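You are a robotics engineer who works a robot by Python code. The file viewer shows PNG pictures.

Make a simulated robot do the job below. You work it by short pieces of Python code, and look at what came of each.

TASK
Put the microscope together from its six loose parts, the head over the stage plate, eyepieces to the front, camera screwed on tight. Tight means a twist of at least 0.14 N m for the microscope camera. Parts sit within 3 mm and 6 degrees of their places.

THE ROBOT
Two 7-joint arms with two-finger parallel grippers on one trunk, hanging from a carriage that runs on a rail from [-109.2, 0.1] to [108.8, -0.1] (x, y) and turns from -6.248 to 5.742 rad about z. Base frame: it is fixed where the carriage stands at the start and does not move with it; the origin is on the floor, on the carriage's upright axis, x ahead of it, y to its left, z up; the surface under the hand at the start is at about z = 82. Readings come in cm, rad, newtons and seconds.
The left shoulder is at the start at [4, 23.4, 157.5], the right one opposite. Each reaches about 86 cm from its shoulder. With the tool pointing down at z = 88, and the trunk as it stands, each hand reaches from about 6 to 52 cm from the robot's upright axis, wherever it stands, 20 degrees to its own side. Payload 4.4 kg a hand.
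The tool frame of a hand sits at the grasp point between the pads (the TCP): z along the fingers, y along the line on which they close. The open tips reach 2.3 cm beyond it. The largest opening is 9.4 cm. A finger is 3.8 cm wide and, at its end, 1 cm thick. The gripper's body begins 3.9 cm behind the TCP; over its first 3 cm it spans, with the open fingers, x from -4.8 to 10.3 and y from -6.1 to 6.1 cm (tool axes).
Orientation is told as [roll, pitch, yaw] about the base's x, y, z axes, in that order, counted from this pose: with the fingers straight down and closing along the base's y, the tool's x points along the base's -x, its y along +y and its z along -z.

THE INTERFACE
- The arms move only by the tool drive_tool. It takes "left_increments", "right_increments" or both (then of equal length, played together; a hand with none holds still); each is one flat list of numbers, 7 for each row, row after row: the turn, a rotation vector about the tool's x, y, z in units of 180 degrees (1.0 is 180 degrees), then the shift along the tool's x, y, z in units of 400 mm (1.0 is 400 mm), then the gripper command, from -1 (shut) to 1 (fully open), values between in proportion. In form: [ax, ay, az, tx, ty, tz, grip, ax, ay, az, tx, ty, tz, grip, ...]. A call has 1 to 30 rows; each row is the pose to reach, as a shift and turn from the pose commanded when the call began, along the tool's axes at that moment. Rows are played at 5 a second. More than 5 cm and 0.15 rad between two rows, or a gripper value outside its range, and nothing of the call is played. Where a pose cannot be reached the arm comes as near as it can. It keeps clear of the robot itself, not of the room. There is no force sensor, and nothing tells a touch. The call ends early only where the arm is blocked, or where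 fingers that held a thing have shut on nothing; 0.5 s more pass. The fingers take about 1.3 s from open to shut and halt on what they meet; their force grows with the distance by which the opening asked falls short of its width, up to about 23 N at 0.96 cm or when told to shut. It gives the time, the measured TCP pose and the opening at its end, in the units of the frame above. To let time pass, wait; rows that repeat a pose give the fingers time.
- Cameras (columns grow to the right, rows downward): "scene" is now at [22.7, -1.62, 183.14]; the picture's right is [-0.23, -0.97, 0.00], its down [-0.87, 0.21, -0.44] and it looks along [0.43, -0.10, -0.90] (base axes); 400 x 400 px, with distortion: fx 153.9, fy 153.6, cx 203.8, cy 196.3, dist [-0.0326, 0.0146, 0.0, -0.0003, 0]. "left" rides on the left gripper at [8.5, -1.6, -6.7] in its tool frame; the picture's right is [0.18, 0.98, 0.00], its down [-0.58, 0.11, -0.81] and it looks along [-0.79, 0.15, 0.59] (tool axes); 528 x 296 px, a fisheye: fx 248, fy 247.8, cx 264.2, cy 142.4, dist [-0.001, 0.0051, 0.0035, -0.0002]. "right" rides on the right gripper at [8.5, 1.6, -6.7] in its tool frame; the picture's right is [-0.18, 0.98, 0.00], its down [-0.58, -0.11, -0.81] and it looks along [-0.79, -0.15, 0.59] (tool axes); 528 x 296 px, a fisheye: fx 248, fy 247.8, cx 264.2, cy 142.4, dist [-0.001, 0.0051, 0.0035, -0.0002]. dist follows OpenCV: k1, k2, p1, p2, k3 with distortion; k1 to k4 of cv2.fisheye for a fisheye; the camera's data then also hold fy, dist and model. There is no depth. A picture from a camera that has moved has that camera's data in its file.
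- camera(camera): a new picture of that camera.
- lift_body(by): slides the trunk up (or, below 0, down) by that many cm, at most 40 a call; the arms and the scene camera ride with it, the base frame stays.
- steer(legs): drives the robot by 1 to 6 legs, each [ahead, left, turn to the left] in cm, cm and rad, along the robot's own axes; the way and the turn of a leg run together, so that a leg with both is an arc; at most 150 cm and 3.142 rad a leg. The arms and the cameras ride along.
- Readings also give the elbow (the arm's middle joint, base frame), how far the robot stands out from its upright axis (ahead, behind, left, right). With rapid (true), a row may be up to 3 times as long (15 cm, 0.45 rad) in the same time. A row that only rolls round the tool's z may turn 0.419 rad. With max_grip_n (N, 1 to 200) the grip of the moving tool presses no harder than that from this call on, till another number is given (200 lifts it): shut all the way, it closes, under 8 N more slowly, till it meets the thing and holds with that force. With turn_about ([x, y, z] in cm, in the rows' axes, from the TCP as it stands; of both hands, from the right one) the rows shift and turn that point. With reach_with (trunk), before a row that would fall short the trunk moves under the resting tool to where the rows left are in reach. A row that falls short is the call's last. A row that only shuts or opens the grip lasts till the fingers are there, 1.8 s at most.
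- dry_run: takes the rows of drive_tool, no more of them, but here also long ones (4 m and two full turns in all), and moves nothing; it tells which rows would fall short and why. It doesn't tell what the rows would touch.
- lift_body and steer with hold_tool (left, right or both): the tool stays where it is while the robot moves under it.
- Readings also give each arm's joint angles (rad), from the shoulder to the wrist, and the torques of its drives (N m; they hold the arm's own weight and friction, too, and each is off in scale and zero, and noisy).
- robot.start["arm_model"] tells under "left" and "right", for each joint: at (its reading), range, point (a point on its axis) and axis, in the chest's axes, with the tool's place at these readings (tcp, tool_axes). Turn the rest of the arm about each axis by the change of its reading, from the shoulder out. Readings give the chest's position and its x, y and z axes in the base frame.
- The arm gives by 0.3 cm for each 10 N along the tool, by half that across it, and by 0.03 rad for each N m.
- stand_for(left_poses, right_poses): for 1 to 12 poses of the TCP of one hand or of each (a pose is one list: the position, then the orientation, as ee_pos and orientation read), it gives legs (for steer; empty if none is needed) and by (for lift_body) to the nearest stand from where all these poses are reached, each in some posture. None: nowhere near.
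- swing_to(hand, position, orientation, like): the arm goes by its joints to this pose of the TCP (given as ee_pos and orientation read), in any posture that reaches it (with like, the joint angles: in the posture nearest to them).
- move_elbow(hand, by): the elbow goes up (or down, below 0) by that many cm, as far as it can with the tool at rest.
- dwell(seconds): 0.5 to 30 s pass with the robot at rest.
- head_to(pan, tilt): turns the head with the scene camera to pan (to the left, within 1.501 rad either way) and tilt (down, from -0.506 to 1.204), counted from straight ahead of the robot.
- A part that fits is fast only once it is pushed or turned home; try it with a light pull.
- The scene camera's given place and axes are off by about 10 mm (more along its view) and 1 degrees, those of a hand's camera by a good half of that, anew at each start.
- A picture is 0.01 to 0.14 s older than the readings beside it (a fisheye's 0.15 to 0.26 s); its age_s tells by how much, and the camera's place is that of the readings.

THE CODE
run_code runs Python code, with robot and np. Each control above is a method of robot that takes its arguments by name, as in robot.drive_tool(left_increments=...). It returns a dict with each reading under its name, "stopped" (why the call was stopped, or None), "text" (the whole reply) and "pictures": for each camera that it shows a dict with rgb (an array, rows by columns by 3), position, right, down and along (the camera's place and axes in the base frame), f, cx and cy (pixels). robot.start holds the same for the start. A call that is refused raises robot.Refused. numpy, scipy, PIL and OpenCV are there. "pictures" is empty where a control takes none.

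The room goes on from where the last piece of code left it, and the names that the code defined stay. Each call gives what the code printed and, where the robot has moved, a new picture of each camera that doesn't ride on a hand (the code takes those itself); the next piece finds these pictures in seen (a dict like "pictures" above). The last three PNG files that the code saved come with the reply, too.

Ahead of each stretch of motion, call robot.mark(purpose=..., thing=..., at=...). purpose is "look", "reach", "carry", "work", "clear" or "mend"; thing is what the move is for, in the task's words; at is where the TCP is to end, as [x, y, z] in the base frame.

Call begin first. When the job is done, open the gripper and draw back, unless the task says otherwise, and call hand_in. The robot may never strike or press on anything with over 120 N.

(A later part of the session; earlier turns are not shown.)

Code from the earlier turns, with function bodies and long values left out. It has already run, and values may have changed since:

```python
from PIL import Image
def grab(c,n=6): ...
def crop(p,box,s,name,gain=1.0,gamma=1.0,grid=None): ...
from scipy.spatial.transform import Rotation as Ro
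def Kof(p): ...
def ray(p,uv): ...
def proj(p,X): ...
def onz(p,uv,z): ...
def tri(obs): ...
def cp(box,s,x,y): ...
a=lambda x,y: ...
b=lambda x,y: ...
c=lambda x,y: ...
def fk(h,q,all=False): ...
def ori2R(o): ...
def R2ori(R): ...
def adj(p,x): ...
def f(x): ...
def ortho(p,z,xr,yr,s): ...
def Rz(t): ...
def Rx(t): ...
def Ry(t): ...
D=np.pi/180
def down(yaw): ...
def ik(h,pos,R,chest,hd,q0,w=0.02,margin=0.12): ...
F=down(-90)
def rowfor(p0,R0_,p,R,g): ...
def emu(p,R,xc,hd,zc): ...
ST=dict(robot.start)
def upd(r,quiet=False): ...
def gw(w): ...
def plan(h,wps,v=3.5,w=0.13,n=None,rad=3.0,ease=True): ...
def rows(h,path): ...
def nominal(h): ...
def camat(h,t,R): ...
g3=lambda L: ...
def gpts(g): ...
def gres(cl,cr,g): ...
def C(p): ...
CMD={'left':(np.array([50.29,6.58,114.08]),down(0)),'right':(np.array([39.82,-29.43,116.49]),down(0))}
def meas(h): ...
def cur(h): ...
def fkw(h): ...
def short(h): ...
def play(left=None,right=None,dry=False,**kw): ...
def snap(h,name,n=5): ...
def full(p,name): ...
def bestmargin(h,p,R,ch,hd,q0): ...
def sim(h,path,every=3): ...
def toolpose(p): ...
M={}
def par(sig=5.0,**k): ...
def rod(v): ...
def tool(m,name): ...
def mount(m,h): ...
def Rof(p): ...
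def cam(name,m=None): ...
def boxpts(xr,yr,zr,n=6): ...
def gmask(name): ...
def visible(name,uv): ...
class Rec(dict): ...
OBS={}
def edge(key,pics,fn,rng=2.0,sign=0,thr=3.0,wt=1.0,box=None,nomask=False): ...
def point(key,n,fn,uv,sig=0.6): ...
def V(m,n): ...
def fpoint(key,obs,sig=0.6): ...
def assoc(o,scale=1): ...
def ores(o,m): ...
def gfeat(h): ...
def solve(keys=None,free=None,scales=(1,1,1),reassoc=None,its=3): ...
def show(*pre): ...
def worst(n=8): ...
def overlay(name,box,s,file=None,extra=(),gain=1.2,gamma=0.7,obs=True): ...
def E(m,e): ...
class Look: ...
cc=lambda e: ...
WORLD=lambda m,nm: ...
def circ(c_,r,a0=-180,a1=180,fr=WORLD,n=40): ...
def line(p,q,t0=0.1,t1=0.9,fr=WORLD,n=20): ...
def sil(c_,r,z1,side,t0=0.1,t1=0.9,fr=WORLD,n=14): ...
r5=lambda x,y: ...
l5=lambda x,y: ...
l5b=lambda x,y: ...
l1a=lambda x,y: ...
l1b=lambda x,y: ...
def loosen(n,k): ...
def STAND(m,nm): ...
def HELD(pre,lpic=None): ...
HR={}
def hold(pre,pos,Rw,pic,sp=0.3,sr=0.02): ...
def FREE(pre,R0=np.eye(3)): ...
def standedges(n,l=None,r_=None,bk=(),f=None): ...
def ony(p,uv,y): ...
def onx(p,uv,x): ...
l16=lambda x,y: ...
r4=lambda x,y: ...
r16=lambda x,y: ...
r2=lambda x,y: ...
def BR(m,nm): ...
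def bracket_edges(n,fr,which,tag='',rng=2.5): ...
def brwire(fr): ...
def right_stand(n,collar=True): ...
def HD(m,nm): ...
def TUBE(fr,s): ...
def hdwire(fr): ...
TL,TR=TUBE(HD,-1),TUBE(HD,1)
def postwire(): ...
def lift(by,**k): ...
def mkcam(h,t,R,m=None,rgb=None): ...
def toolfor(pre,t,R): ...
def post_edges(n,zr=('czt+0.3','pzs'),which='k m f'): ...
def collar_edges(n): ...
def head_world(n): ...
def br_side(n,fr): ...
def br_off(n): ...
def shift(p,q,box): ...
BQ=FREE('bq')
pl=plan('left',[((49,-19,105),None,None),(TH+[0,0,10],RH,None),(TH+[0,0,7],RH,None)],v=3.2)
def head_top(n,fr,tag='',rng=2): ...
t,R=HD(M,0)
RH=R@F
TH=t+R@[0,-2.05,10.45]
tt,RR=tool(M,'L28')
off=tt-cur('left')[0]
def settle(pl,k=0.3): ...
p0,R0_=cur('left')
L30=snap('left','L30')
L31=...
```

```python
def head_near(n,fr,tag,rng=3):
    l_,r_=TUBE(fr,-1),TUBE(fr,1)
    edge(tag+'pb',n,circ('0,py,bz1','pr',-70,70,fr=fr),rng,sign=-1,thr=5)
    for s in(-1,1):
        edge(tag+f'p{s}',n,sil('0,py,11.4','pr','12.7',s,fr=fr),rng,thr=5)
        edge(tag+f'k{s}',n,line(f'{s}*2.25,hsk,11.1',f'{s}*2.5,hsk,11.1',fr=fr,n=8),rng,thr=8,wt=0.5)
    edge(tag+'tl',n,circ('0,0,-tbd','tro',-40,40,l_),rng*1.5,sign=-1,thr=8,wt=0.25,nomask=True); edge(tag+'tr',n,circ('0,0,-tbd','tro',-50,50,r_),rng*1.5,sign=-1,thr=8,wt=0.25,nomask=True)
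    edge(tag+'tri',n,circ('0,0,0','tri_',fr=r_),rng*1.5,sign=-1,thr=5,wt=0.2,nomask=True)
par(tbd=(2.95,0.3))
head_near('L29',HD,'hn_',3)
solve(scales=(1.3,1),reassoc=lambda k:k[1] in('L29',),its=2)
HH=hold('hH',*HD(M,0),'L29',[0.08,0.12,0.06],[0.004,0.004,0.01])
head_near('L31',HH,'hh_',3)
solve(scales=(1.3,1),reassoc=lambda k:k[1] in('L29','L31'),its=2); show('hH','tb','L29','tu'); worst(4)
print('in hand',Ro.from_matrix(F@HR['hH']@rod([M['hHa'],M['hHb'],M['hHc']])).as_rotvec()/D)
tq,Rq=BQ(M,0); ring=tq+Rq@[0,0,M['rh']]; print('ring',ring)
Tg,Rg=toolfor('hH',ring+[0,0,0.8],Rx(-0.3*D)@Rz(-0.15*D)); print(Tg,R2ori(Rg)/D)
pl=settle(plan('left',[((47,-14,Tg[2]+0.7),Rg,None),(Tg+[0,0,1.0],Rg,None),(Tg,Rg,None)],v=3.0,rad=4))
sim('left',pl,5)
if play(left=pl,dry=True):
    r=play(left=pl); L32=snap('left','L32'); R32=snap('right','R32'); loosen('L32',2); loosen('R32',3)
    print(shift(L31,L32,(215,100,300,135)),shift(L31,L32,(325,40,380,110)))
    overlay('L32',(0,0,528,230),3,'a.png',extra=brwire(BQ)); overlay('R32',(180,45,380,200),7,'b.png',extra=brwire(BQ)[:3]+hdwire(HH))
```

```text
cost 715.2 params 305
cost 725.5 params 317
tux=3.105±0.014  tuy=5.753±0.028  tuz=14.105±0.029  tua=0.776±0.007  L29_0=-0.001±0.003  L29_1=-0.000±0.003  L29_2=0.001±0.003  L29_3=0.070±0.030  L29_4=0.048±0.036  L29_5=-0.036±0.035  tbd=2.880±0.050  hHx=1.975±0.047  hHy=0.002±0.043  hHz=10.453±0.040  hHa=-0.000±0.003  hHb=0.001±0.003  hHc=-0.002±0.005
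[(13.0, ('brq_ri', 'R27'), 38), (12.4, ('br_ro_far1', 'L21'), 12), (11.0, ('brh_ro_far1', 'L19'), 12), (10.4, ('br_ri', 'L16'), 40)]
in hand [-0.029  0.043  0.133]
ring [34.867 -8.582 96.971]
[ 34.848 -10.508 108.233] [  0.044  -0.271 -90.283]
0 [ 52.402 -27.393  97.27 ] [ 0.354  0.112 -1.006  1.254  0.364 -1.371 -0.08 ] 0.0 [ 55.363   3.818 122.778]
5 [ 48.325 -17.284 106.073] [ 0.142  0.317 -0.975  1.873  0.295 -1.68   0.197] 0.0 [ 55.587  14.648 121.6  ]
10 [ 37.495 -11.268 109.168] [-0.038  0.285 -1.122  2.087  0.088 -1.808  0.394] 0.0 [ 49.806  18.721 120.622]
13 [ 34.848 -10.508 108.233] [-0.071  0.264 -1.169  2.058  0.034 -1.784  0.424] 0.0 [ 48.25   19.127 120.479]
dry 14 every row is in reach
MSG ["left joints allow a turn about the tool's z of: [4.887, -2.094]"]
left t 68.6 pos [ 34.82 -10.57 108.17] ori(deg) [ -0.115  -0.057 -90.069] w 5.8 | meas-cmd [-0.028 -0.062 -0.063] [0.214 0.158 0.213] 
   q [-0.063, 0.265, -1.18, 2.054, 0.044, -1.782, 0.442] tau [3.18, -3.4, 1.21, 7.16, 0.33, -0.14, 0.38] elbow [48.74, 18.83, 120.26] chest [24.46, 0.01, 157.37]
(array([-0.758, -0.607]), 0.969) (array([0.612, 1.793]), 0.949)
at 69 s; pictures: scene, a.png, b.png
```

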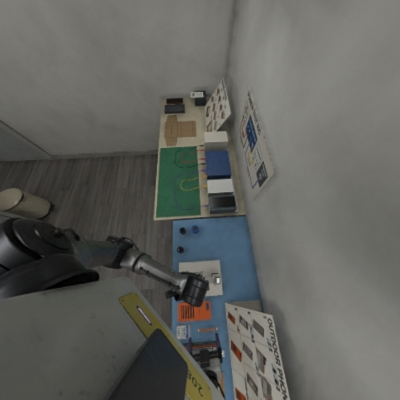

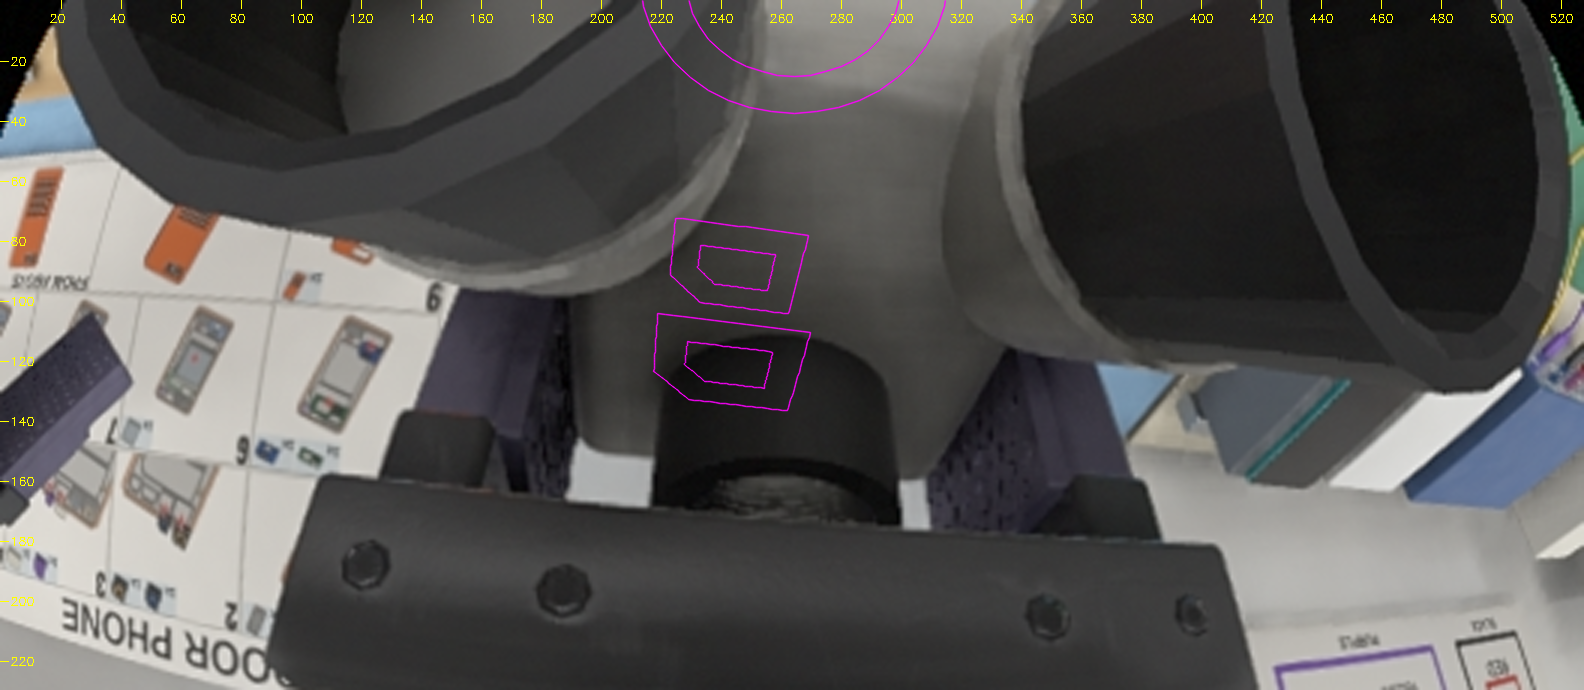

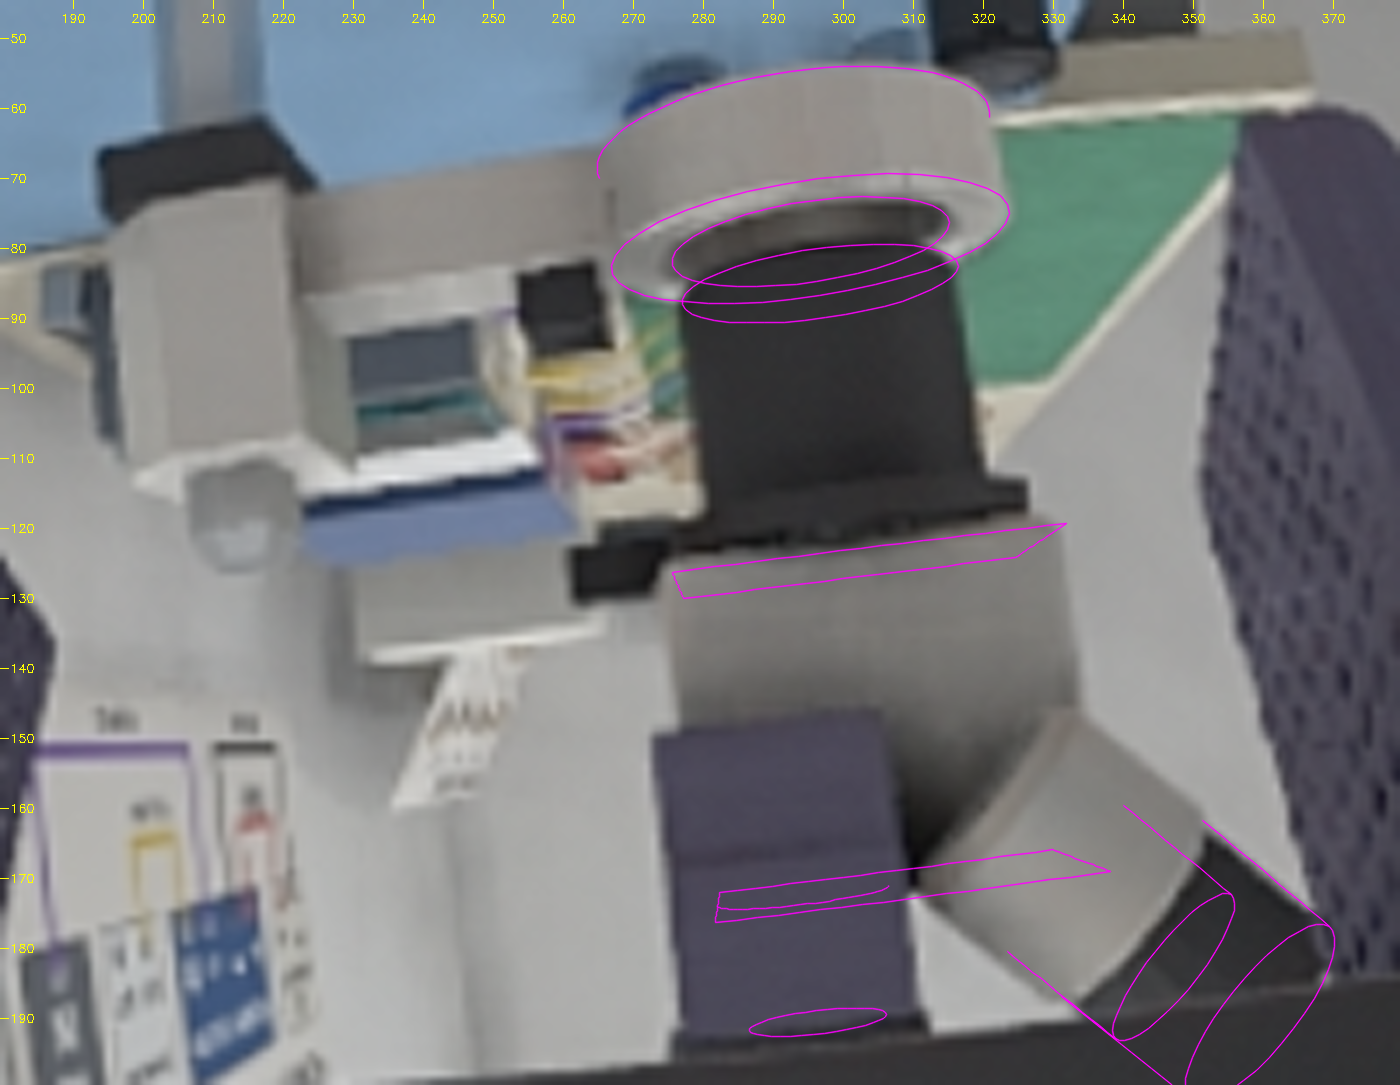

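```python
def right_ref(n):
    right_stand(n); collar_edges(n); edge('bs_3',n,line('-aw,-4,0','-aw,-9,0',fr=BQ),2,thr=6)
    edge('bq_s',n,sil('0,0,0.9','ro','rh',-1,fr=BQ),2,thr=6); bracket_edges(n,BQ,'s_vl','q',1.5)
right_ref('R32'); right_ref('R27'); bracket_edges('R32',BQ,'ro_near','q',1.5); edge('brq_ri','R32',circ('0,0,rh','ri',-80,80,BQ),1.5,thr=6)
for s in(-1,1): edge(f'hh_s{s}','R32',sil('0,0,0.3','hr','3.4',s,fr=HH),2,thr=10)
edge('hh_tl1','R32',sil('0,0,-0.8','tro','-2.7',1,fr=TUBE(HH,-1)),2,thr=10); edge('hh_tl2','R32',sil('0,0,-0.8','tro','-2.7',-1,fr=TUBE(HH,-1)),2,thr=10)
head_near('L32',HH,'hh_',3)
solve(scales=(1.2,1),reassoc=lambda k:k[1] in('L32','R32'),its=2); show('hH','L32','bq'); worst(4)
tq,Rq=BQ(M,0); ring=tq+Rq@[0,0,M['rh']]; t,R=HH(M,'L32'); dl=ring-t; print(ring,t,dl,Ro.from_matrix(Rq@R.T).as_rotvec()/D)
p0,R0_=cur('left'); d=np.array([dl[0],dl[1],0])
if np.linalg.norm(d)<0.25:
    robot.mark(purpose='work',thing='head',at=(p0-[0,0,5]).round(1).tolist())
    r=play(left=[(p0+d+[0,0,z],R0_,-1.0) for z in(-0.2,-0.55,-0.9,-1.3,-1.6)])
    L33=snap('left','L33'); R33=snap('right','R33')
    overlay('R33',(180,45,380,200),7,'b.png',extra=brwire(BQ)[:3]+hdwire(HH)[:1]); print(shift(L32,L33,(215,100,300,135)))
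```

```text
cost 788.9 params 329
bqx=34.890±0.058  bqy=-8.592±0.039  bqz=94.909±0.049  bqa=-0.010±0.003  bqb=-0.013±0.004  bqc=-0.004±0.003  hHx=1.956±0.042  hHy=-0.014±0.040  hHz=10.456±0.039  hHa=-0.001±0.003  hHb=0.003±0.003  hHc=-0.002±0.004  L32_0=-0.001±0.002  L32_1=0.000±0.003  L32_2=0.000±0.003  L32_3=-0.034±0.094  L32_4=-0.075±0.053  L32_5=-0.008±0.072
[(13.0, ('brq_ri', 'R27'), 38), (12.5, ('br_ro_far1', 'L21'), 12), (11.5, ('brq_ro_near', 'R32'), 23), (11.0, ('brh_ro_far1', 'L19'), 12)]
[34.863 -8.571 96.971] [34.706 -8.632 97.828] [ 0.157  0.061 -0.857] [-0.411 -0.95  -0.259]
MSG ["left joints allow a turn about the tool's z of: [4.887, -2.094]"]
left t 70.0 pos [ 35.06 -10.6  106.63] ori(deg) [ -0.229  -0.172 -90.069] w 5.8 | meas-cmd [ 0.055 -0.154 -0.003] [0.1   0.273 0.213] 
   q [-0.065, 0.274, -1.173, 2.012, 0.049, -1.73, 0.436] tau [2.95, -3.39, 1.26, 5.91, 0.25, -0.43, 0.24] elbow [48.6, 19.05, 120.61] chest [24.45, 0.0, 157.37]
(array([0.507, 0.329]), 0.985)
at 70 s; pictures: scene, b.png
```

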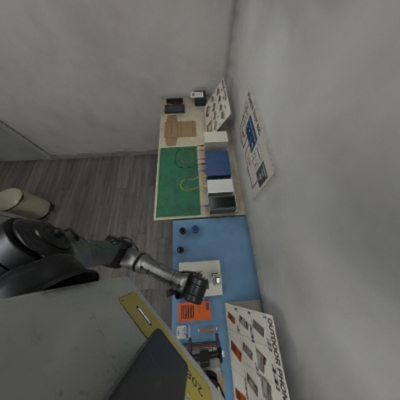

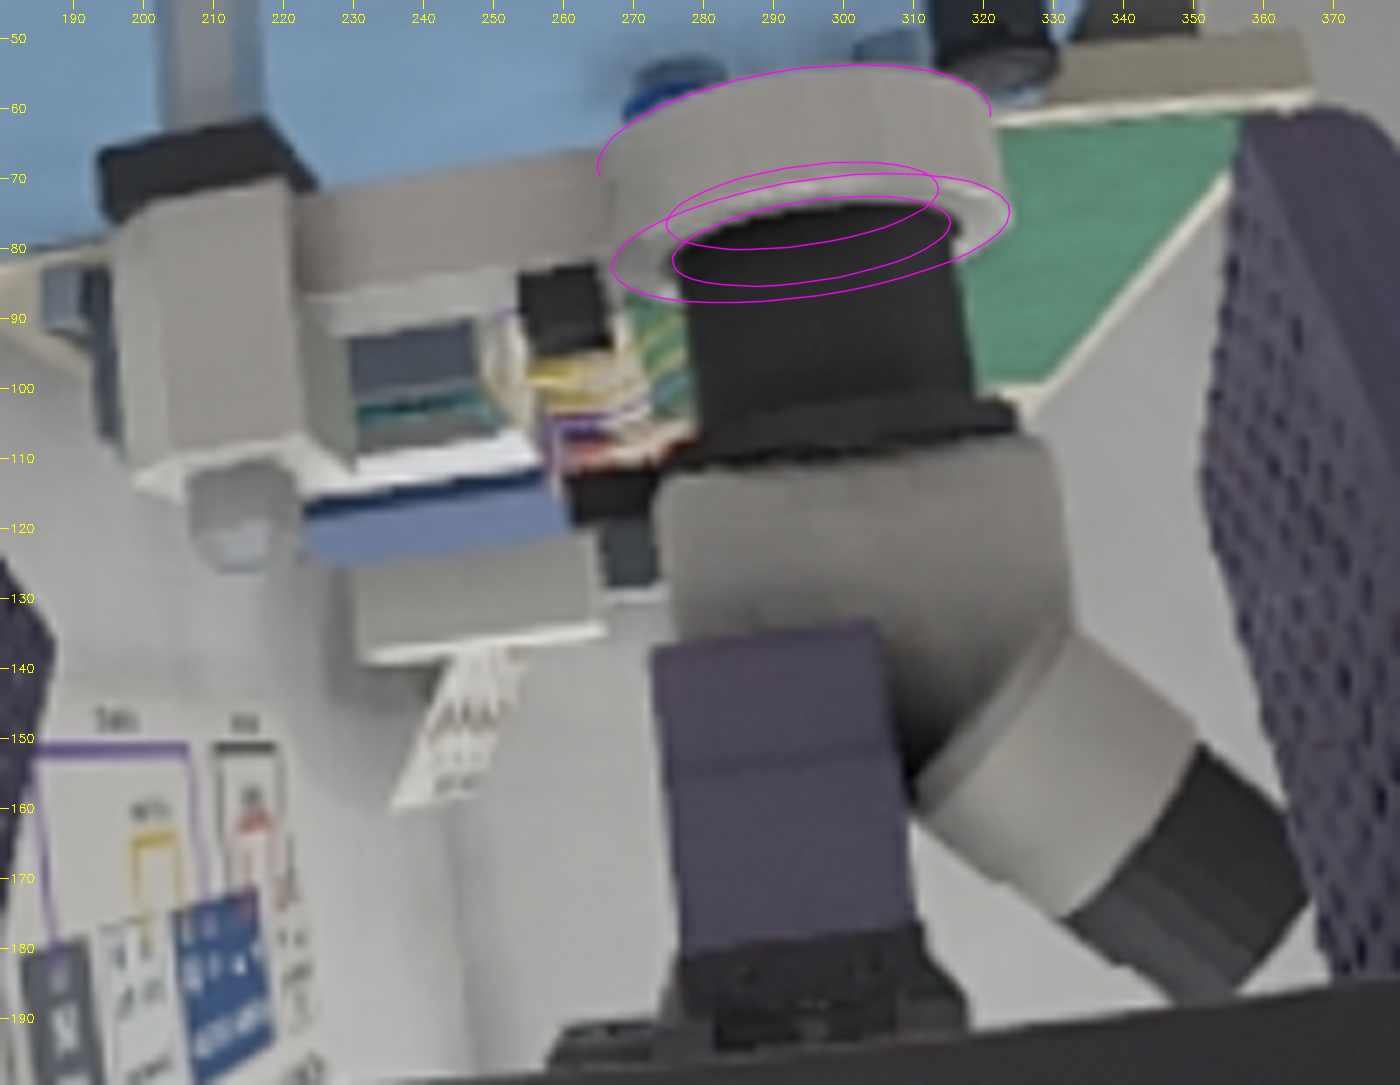

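```python
p0,R0_=cur('left')
r=play(left=plan('left',[(p0+[-0.08,0.08,-3.55],None,None)],v=0.8))
L34=snap('left','L34'); R34=snap('right','R34')
overlay('R34',(180,25,380,190),7,'b.png',extra=brwire(BQ)[:1]+hdwire(HH)[:1]); print(shift(L32,L34,(215,100,300,135)), HH(M,'L34')[0])
```

```text
MSG ["left joints allow a turn about the tool's z of: [4.712, -2.094]"]
left t 71.5 pos [ 34.85 -10.54 103.25] ori(deg) [  0.     -0.344 -90.069] w 5.8 | meas-cmd [-0.075 -0.174  0.167] [-0.073  0.045  0.214] 
   q [-0.072, 0.272, -1.176, 1.906, 0.037, -1.621, 0.433] tau [2.11, -2.68, 0.9, 5.26, 0.51, -0.55, 0.29] elbow [48.29, 19.18, 120.6] chest [24.46, -0.02, 157.38]
(array([1.054, 0.339]), 0.924) [34.924 -8.609 92.78 ]
at 71 s; pictures: scene, b.png
```

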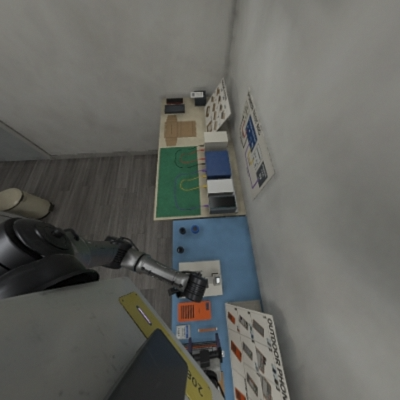

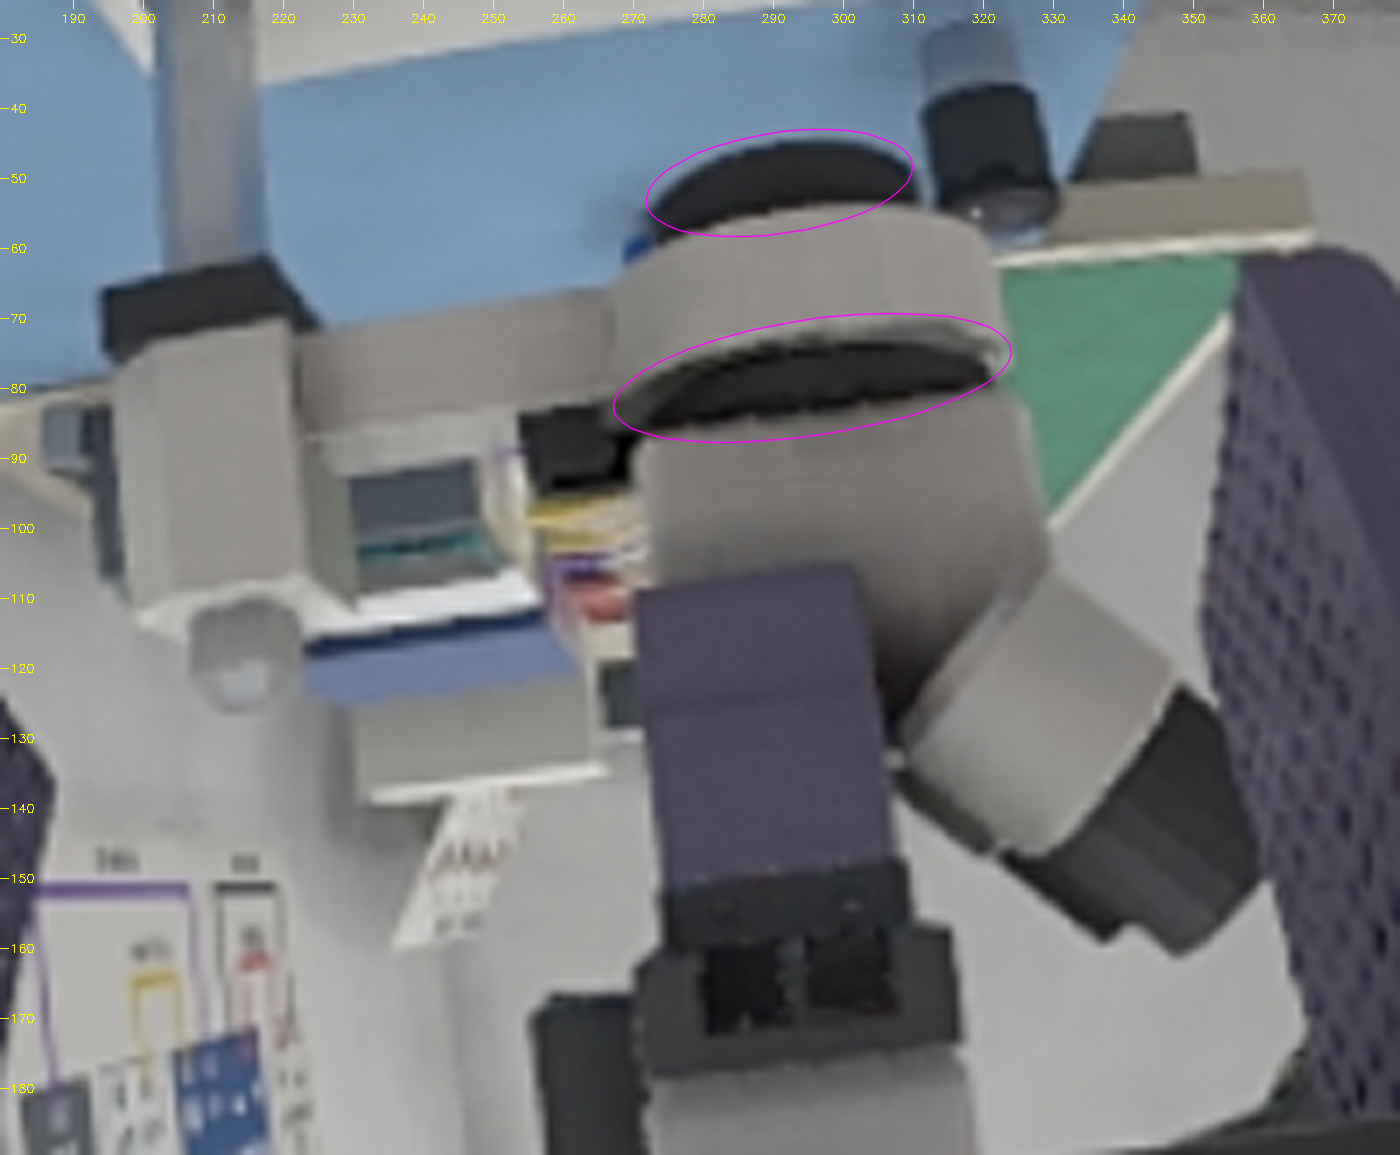

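```python
p0,R0_=cur('left')
r=play(left=[(p0+[0,0,z],R0_,-1.0) for z in(-0.25,-0.5,-0.6)])
L35=snap('left','L35'); R35=snap('right','R35')
Image.fromarray(np.hstack([overlay('R34',(245,35,335,125),9,obs=False,gamma=0.55),overlay('R35',(245,35,335,125),9,obs=False,gamma=0.55)])).save('b.png'); print(shift(L34,L35,(215,100,300,135)), HH(M,'L35')[0])
print(shift(R34,R35,(310,110,348,158)),'ring',shift(R34,R35,(222,62,268,78)),'ref',shift(R34,R35,(190,0,225,28)))
```

```text
MSG ["left joints allow a turn about the tool's z of: [4.712, -2.094]"]
left t 72.3 pos [ 34.81 -10.54 103.2 ] ori(deg) [  0.057  -0.344 -89.954] w 5.8 | meas-cmd [-0.115 -0.174  0.717] [-0.073 -0.013  0.328] 
   q [-0.072, 0.271, -1.176, 1.902, 0.033, -1.62, 0.435] tau [2.02, 0.88, 1.25, 0.57, 0.17, -0.06, 0.03] elbow [48.44, 19.03, 120.62] chest [24.46, 0.0, 157.39]
(array([-0.004, -0.013]), 0.999) [34.799 -8.627 92.743]
(array([-1.072, -2.522]), 0.987) ring (array([-0.394, -0.074]), 0.993) ref (array([-0.328,  0.083]), 0.997)
at 72 s; pictures: scene, b.png
```

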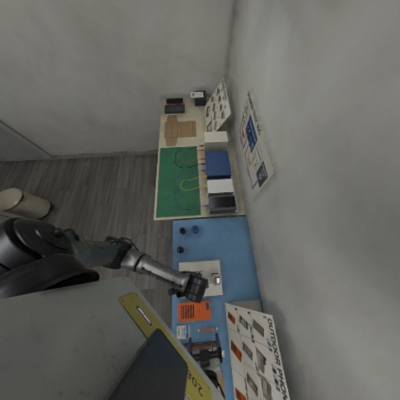

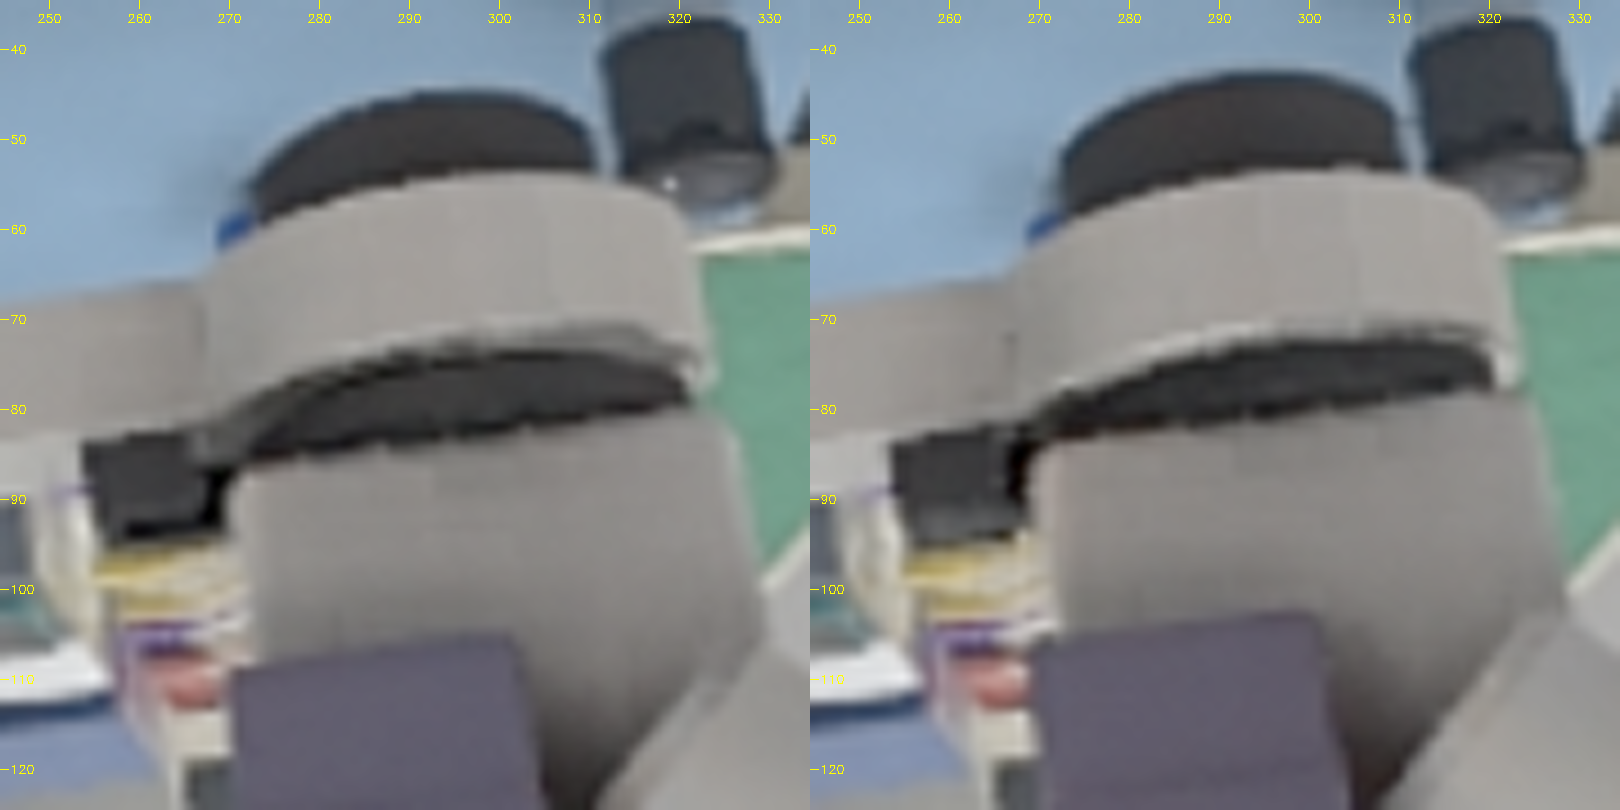

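```python
par(ebr=1.42,ebl=2.3,eor=1.76,ecl=5.15); par(eh=5.8)
def EY(k): return lambda m,nm:(np.array([m[k+'x'],m[k+'y'],m['zt']]),np.eye(3))
def eywire(fr): return [circ('0,0,0','ebr',-90,90,fr),circ('0,0,ebl','eor',-90,90,fr),circ('0,0,ecl','eAr',-90,90,fr),circ('0,0,eAz-zt','eAr',fr=fr)]+[sil('0,0,0','ebr','ebl',s,0,1,fr) for s in(-1,1)]
edge('eA_sh','L0 L1 L11 R0 R2 R3 R16 R11',circ('0,0,ebl','eor',-70,70,EY('eA')),2.5,thr=10)
edge('eB_sh','L8 R0 R2 R3 R16 R11 R21 R27',circ('0,0,ebl','eor',-70,70,EY('eB')),2.5,thr=10)
for s in(-1,1):
    edge(f'eA_s{s}','L0 L1 L11 L5 R0 R2 R11',sil('0,0,2.6','eor','4.4',s,fr=EY('eA')),2,thr=10)
    edge(f'eB_s{s}','L8 L11 R0 R2 R16 R21 R27',sil('0,0,2.6','eor','4.4',s,fr=EY('eB')),2,thr=10)
    edge(f'eB_b{s}','L8 R16 R21 R27 R11',sil('0,0,0.2','ebr','1.8',s,fr=EY('eB')),2,thr=3)
edge('eB_bot','L8 R16 R21 R11',circ('0,0,0','ebr',-70,70,EY('eB')),2,thr=3)
solve(scales=(1.3,1),reassoc=lambda k:k[0].startswith(('eA','eB')),its=2); show('e','zt'); worst(4)
Image.fromarray(np.hstack([overlay('L8',(468,0,528,90),10,extra=eywire(EY('eB')),obs=False),overlay('L11',(460,10,528,100),10,extra=eywire(EY('eA')),obs=False)])).save('a.png')
t,R=HH(M,'L35')
par(hqx=t[0],hqy=t[1],hqz=t[2],hqa=(0,0.03),hqb=(0,0.02),hqc=(0,0.05)); HQ=FREE('hq')
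def simw(h,wps,ch=None):
    q=np.array(ST[h+'_joint angles']); ch=np.array(ST['chest position']) if ch is None else np.array(ch); hd=np.arctan2(ST['chest axes'][0][1],ST['chest axes'][0][0])
    sv=CMD[h]
    for w in wps:
        for p,R,g in plan(h,[w+(None,)]): q,e,el=ik(h,p,R,ch,hd,q,margin=0.01)
        CMD[h]=(np.array(w[0],float),w[1]); print('  ',p,q,round(e,3),el)
    CMD[h]=sv
for dl_ in(0,15,25):
    print('delta',dl_); w=[((35,-10,112),F)]
    for k,s in(('eB',-1),('eA',1)):
        m_,Rm=TUBE(HQ,s)(M,0); Rp=Rx(dl_*D)@F
        w+=[((M[k+'x'],M[k+'y'],88),Rp),(m_+Rm[:,2]*7.2,Rm@Rp),(m_+Rm[:,2]*3.6,Rm@Rp)]
    w+=[((62.4,-10.2,87),F),((34.8,-10.4,112),F)]
    simw('left',w)
```

```text
cost 817.5 params 332
eAx=61.784±0.035  eAy=-2.465±0.036  eAz=87.881±0.049  zt=82.086±0.043  eAr=1.928±0.014  eBx=50.629±0.031  eBy=-1.068±0.033  ebr=1.473±0.017  ebl=2.268±0.021  eor=1.823±0.009  ecl=5.150±0.000  eh=5.800±0.000
[(13.1, ('brq_ri', 'R27'), 38), (12.4, ('br_ro_far1', 'L21'), 12), (11.5, ('brq_ro_near', 'R32'), 23), (11.0, ('brh_ro_far1', 'L19'), 12)]
delta 0
   [ 35. -10. 112.] [-0.065  0.262 -1.171  2.172  0.044 -1.905  0.44 ] 0.001 [ 48.426  18.822 120.467]
   [50.629 -1.068 88.   ] [-0.05   0.527 -1.056  1.506  0.24  -1.028  0.237] 0.0 [ 56.07   24.675 123.613]
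   [ 31.694   2.183 111.983] [-0.732  0.648 -1.015  2.25  -0.809 -0.693  0.677] 0.0 [ 45.448  41.695 132.885]
   [ 31.694  -0.341 109.416] [-0.652  0.586 -1.025  2.166 -0.753 -0.685  0.656] 0.0 [ 44.87   39.404 130.432]
   [61.784 -2.465 88.   ] [ 0.159  0.621 -1.128  1.374  0.508 -0.928  0.102] 0.0 [ 62.761  21.979 125.894]
   [ 37.904   2.183 111.983] [-0.66   0.779 -0.947  2.305 -0.655 -0.669  0.689] 0.0 [ 50.977  41.698 133.807]
   [ 37.904  -0.341 109.416] [-0.574  0.712 -0.971  2.219 -0.599 -0.662  0.66 ] 0.001 [ 50.329  39.475 131.197]
   [ 62.4 -10.2  87. ] [ 0.295  0.46  -1.169  1.176  0.564 -0.945  0.058] 0.0 [ 62.163  14.691 124.402]
   [ 34.8 -10.4 112. ] [ 0.106  0.302 -1.333  2.161  0.183 -1.887  0.639] 0.0 [ 53.367  15.538 121.013]
delta 15
   [ 35. -10. 112.] [-0.065  0.262 -1.171  2.172  0.044 -1.905  0.44 ] 0.001 [ 48.426  18.822 120.467]
   [50.629 -1.068 88.   ] [ 0.002  0.436 -1.038  1.423  0.303 -1.313  0.175] 0.0 [ 55.06   21.223 122.306]
   [ 31.694   2.183 111.983] [-0.541  0.641 -1.195  2.324 -0.564 -1.109  0.569] 0.0 [ 48.182  38.187 129.575]
   [ 31.694  -0.341 109.416] [-0.48   0.579 -1.183  2.235 -0.511 -1.088  0.558] 0.0 [ 47.58   35.922 127.624]
   [61.784 -2.465 88.   ] [ 0.173  0.509 -1.042  1.281  0.497 -1.238  0.019] 0.0 [ 60.854  18.794 124.154]
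   [ 37.904   2.183 111.983] [-0.488  0.767 -1.093  2.382 -0.399 -1.058  0.556] 0.0 [ 53.171  38.629 131.18 ]
   [ 37.904  -0.341 109.416] [-0.423  0.697 -1.093  2.29  -0.35  -1.042  0.535] 0.0 [ 52.401  36.432 128.983]
   [ 62.4 -10.2  87. ] [ 0.256  0.443 -1.088  1.176  0.53  -0.968  0.012] 0.0 [ 61.109  15.103 123.87 ]
   [ 34.8 -10.4 112. ] [ 0.046  0.286 -1.275  2.161  0.134 -1.897  0.57 ] 0.0 [ 51.608  16.626 120.7  ]
delta 25
   [ 35. -10. 112.] [-0.065  0.262 -1.171  2.172  0.044 -1.905  0.44 ] 0.001 [ 48.426  18.822 120.467]
   [50.629 -1.068 88.   ] [ 0.042  0.368 -1.032  1.331  0.328 -1.478  0.146] 0.0 [ 54.312  18.516 121.578]
   [ 31.694   2.183 111.983] [-0.444  0.597 -1.255  2.348 -0.425 -1.361  0.532] 0.0 [ 48.654  35.554 127.486]
   [ 31.694  -0.341 109.416] [-0.391  0.538 -1.236  2.255 -0.374 -1.331  0.523] 0.0 [ 48.134  33.312 125.868]
   [61.784 -2.465 88.   ] [ 0.203  0.43  -1.017  1.179  0.477 -1.409 -0.018] 0.0 [ 59.77   15.996 123.29 ]
   [ 37.904   2.183 111.983] [-0.399  0.72  -1.136  2.407 -0.259 -1.306  0.504] 0.0 [ 53.383  36.335 129.204]
   [ 37.904  -0.341 109.416] [-0.344  0.653 -1.129  2.31  -0.217 -1.282  0.486] 0.0 [ 52.665  34.128 127.32 ]
   [ 62.4 -10.2  87. ] [ 0.236  0.433 -1.046  1.176  0.512 -0.98  -0.013] 0.0 [ 60.534  15.287 123.598]
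   [ 34.8 -10.4 112. ] [ 0.015  0.277 -1.245  2.161  0.108 -1.901  0.532] 0.0 [ 50.647  17.165 120.573]
at 72 s; pictures: a.png
```

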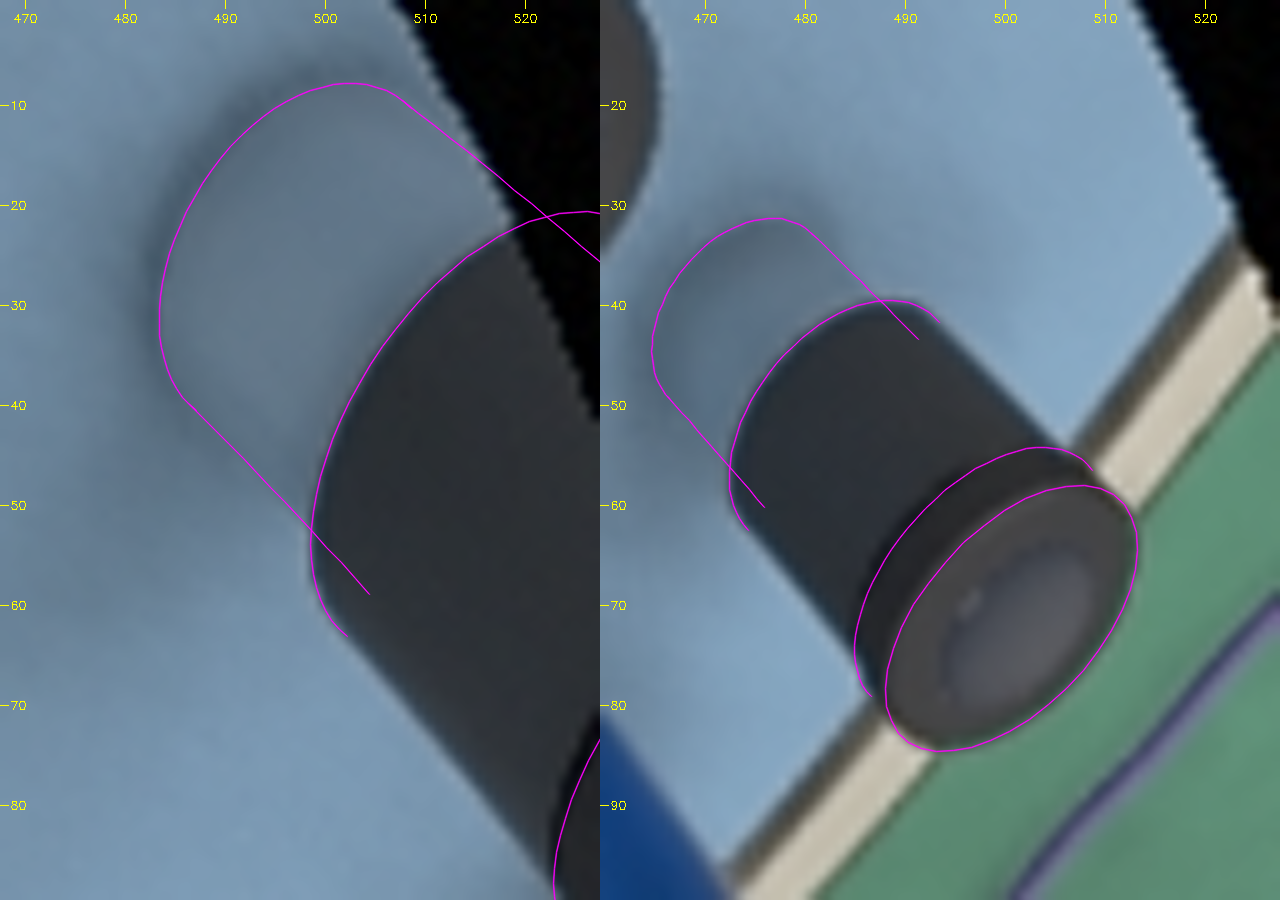

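```python
p0,R0_=cur('left'); pn=np.array([34.85,-10.5,103.15])
robot.mark(purpose='clear',thing='head',at=[34.9,-10.8,110.8])
r=play(left=[(pn,R0_,-1.0),(pn,R0_,gw(7.6))])
R36=snap('right','R36'); print('head moved',shift(R35,R36,(310,110,348,158)),'ref',shift(R35,R36,(190,0,225,28)))
TE=np.array([M['eBx'],M['eBy'],87.4])
robot.mark(purpose='reach',thing='first eyepiece',at=TE.round(1).tolist())
pl=settle(plan('left',[((34.85,-10.9,111.2),F,None),((46,-9,111),F,None),(TE+[0,0,12],F,gw(6.0)),(TE+[0,0,4.0],F,None)],v=3.3,rad=2.0))
print(np.array([p for p,_,_ in pl]))
if play(left=pl,dry=True):
    r=play(left=pl); L37=snap('left','L37'); R37=snap('right','R37'); loosen('L37',2); loosen('R37',3)
    overlay('L37',(0,0,528,296),3,'a.png',extra=eywire(EY('eB'))+hdwire(HQ)); overlay('R37',(180,25,380,190),7,'b.png',extra=hdwire(HQ))
```

```text
MSG ["left joints allow a turn about the tool's z of: [4.712, -2.094]"]
left t 73.2 pos [ 34.98 -10.65 103.01] ori(deg) [  0.057  -0.344 -89.954] w 7.6 | meas-cmd [ 0.13 -0.15 -0.14] [-0.073 -0.013  0.328] 
   q [-0.072, 0.272, -1.175, 1.904, 0.035, -1.62, 0.433] tau [2.2, -1.96, 0.34, 4.16, 0.23, 0.12, 0.29] elbow [48.67, 19.18, 120.78] chest [24.47, 0.0, 157.37]
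head moved (array([ 0.194, -0.131]), 0.993) ref (array([-0.044, -0.232]), 0.99)
[[ 34.85  -10.569 104.544]
 [ 34.85  -10.7   107.176]
 [ 34.991 -10.823 110.127]
 [ 36.991 -10.535 111.162]
 [ 40.047 -10.014 111.107]
 [ 43.103  -9.494 111.052]
 [ 45.766  -8.758 110.55 ]
 [ 47.021  -7.251 108.443]
 [ 47.991  -5.589 106.012]
 [ 48.961  -3.927 103.581]
 [ 49.931  -2.264 101.15 ]
 [ 50.579  -1.153  98.497]
 [ 50.629  -1.068  95.431]
 [ 50.629  -1.068  92.795]
 [ 50.629  -1.068  91.819]
 [ 50.629  -1.068  91.4  ]]
dry 16 every row is in reach
MSG ["left joints allow a turn about the tool's z of: [4.363, -2.967]"]
left t 76.9 pos [50.72 -1.1  91.41] ori(deg) [ -0.057   0.057 -90.069] w 5.9 | meas-cmd [ 0.091 -0.032  0.01 ] [ 0.057  0.057 -0.069] 
   q [-0.11, 0.557, -0.974, 1.651, 0.229, -1.131, 0.201] tau [2.69, 5.74, 2.62, 2.61, 0.2, -0.02, 0.24] elbow [55.51, 26.75, 124.55] chest [24.47, -0.01, 157.35]
at 77 s; pictures: scene, a.png, b.png
```

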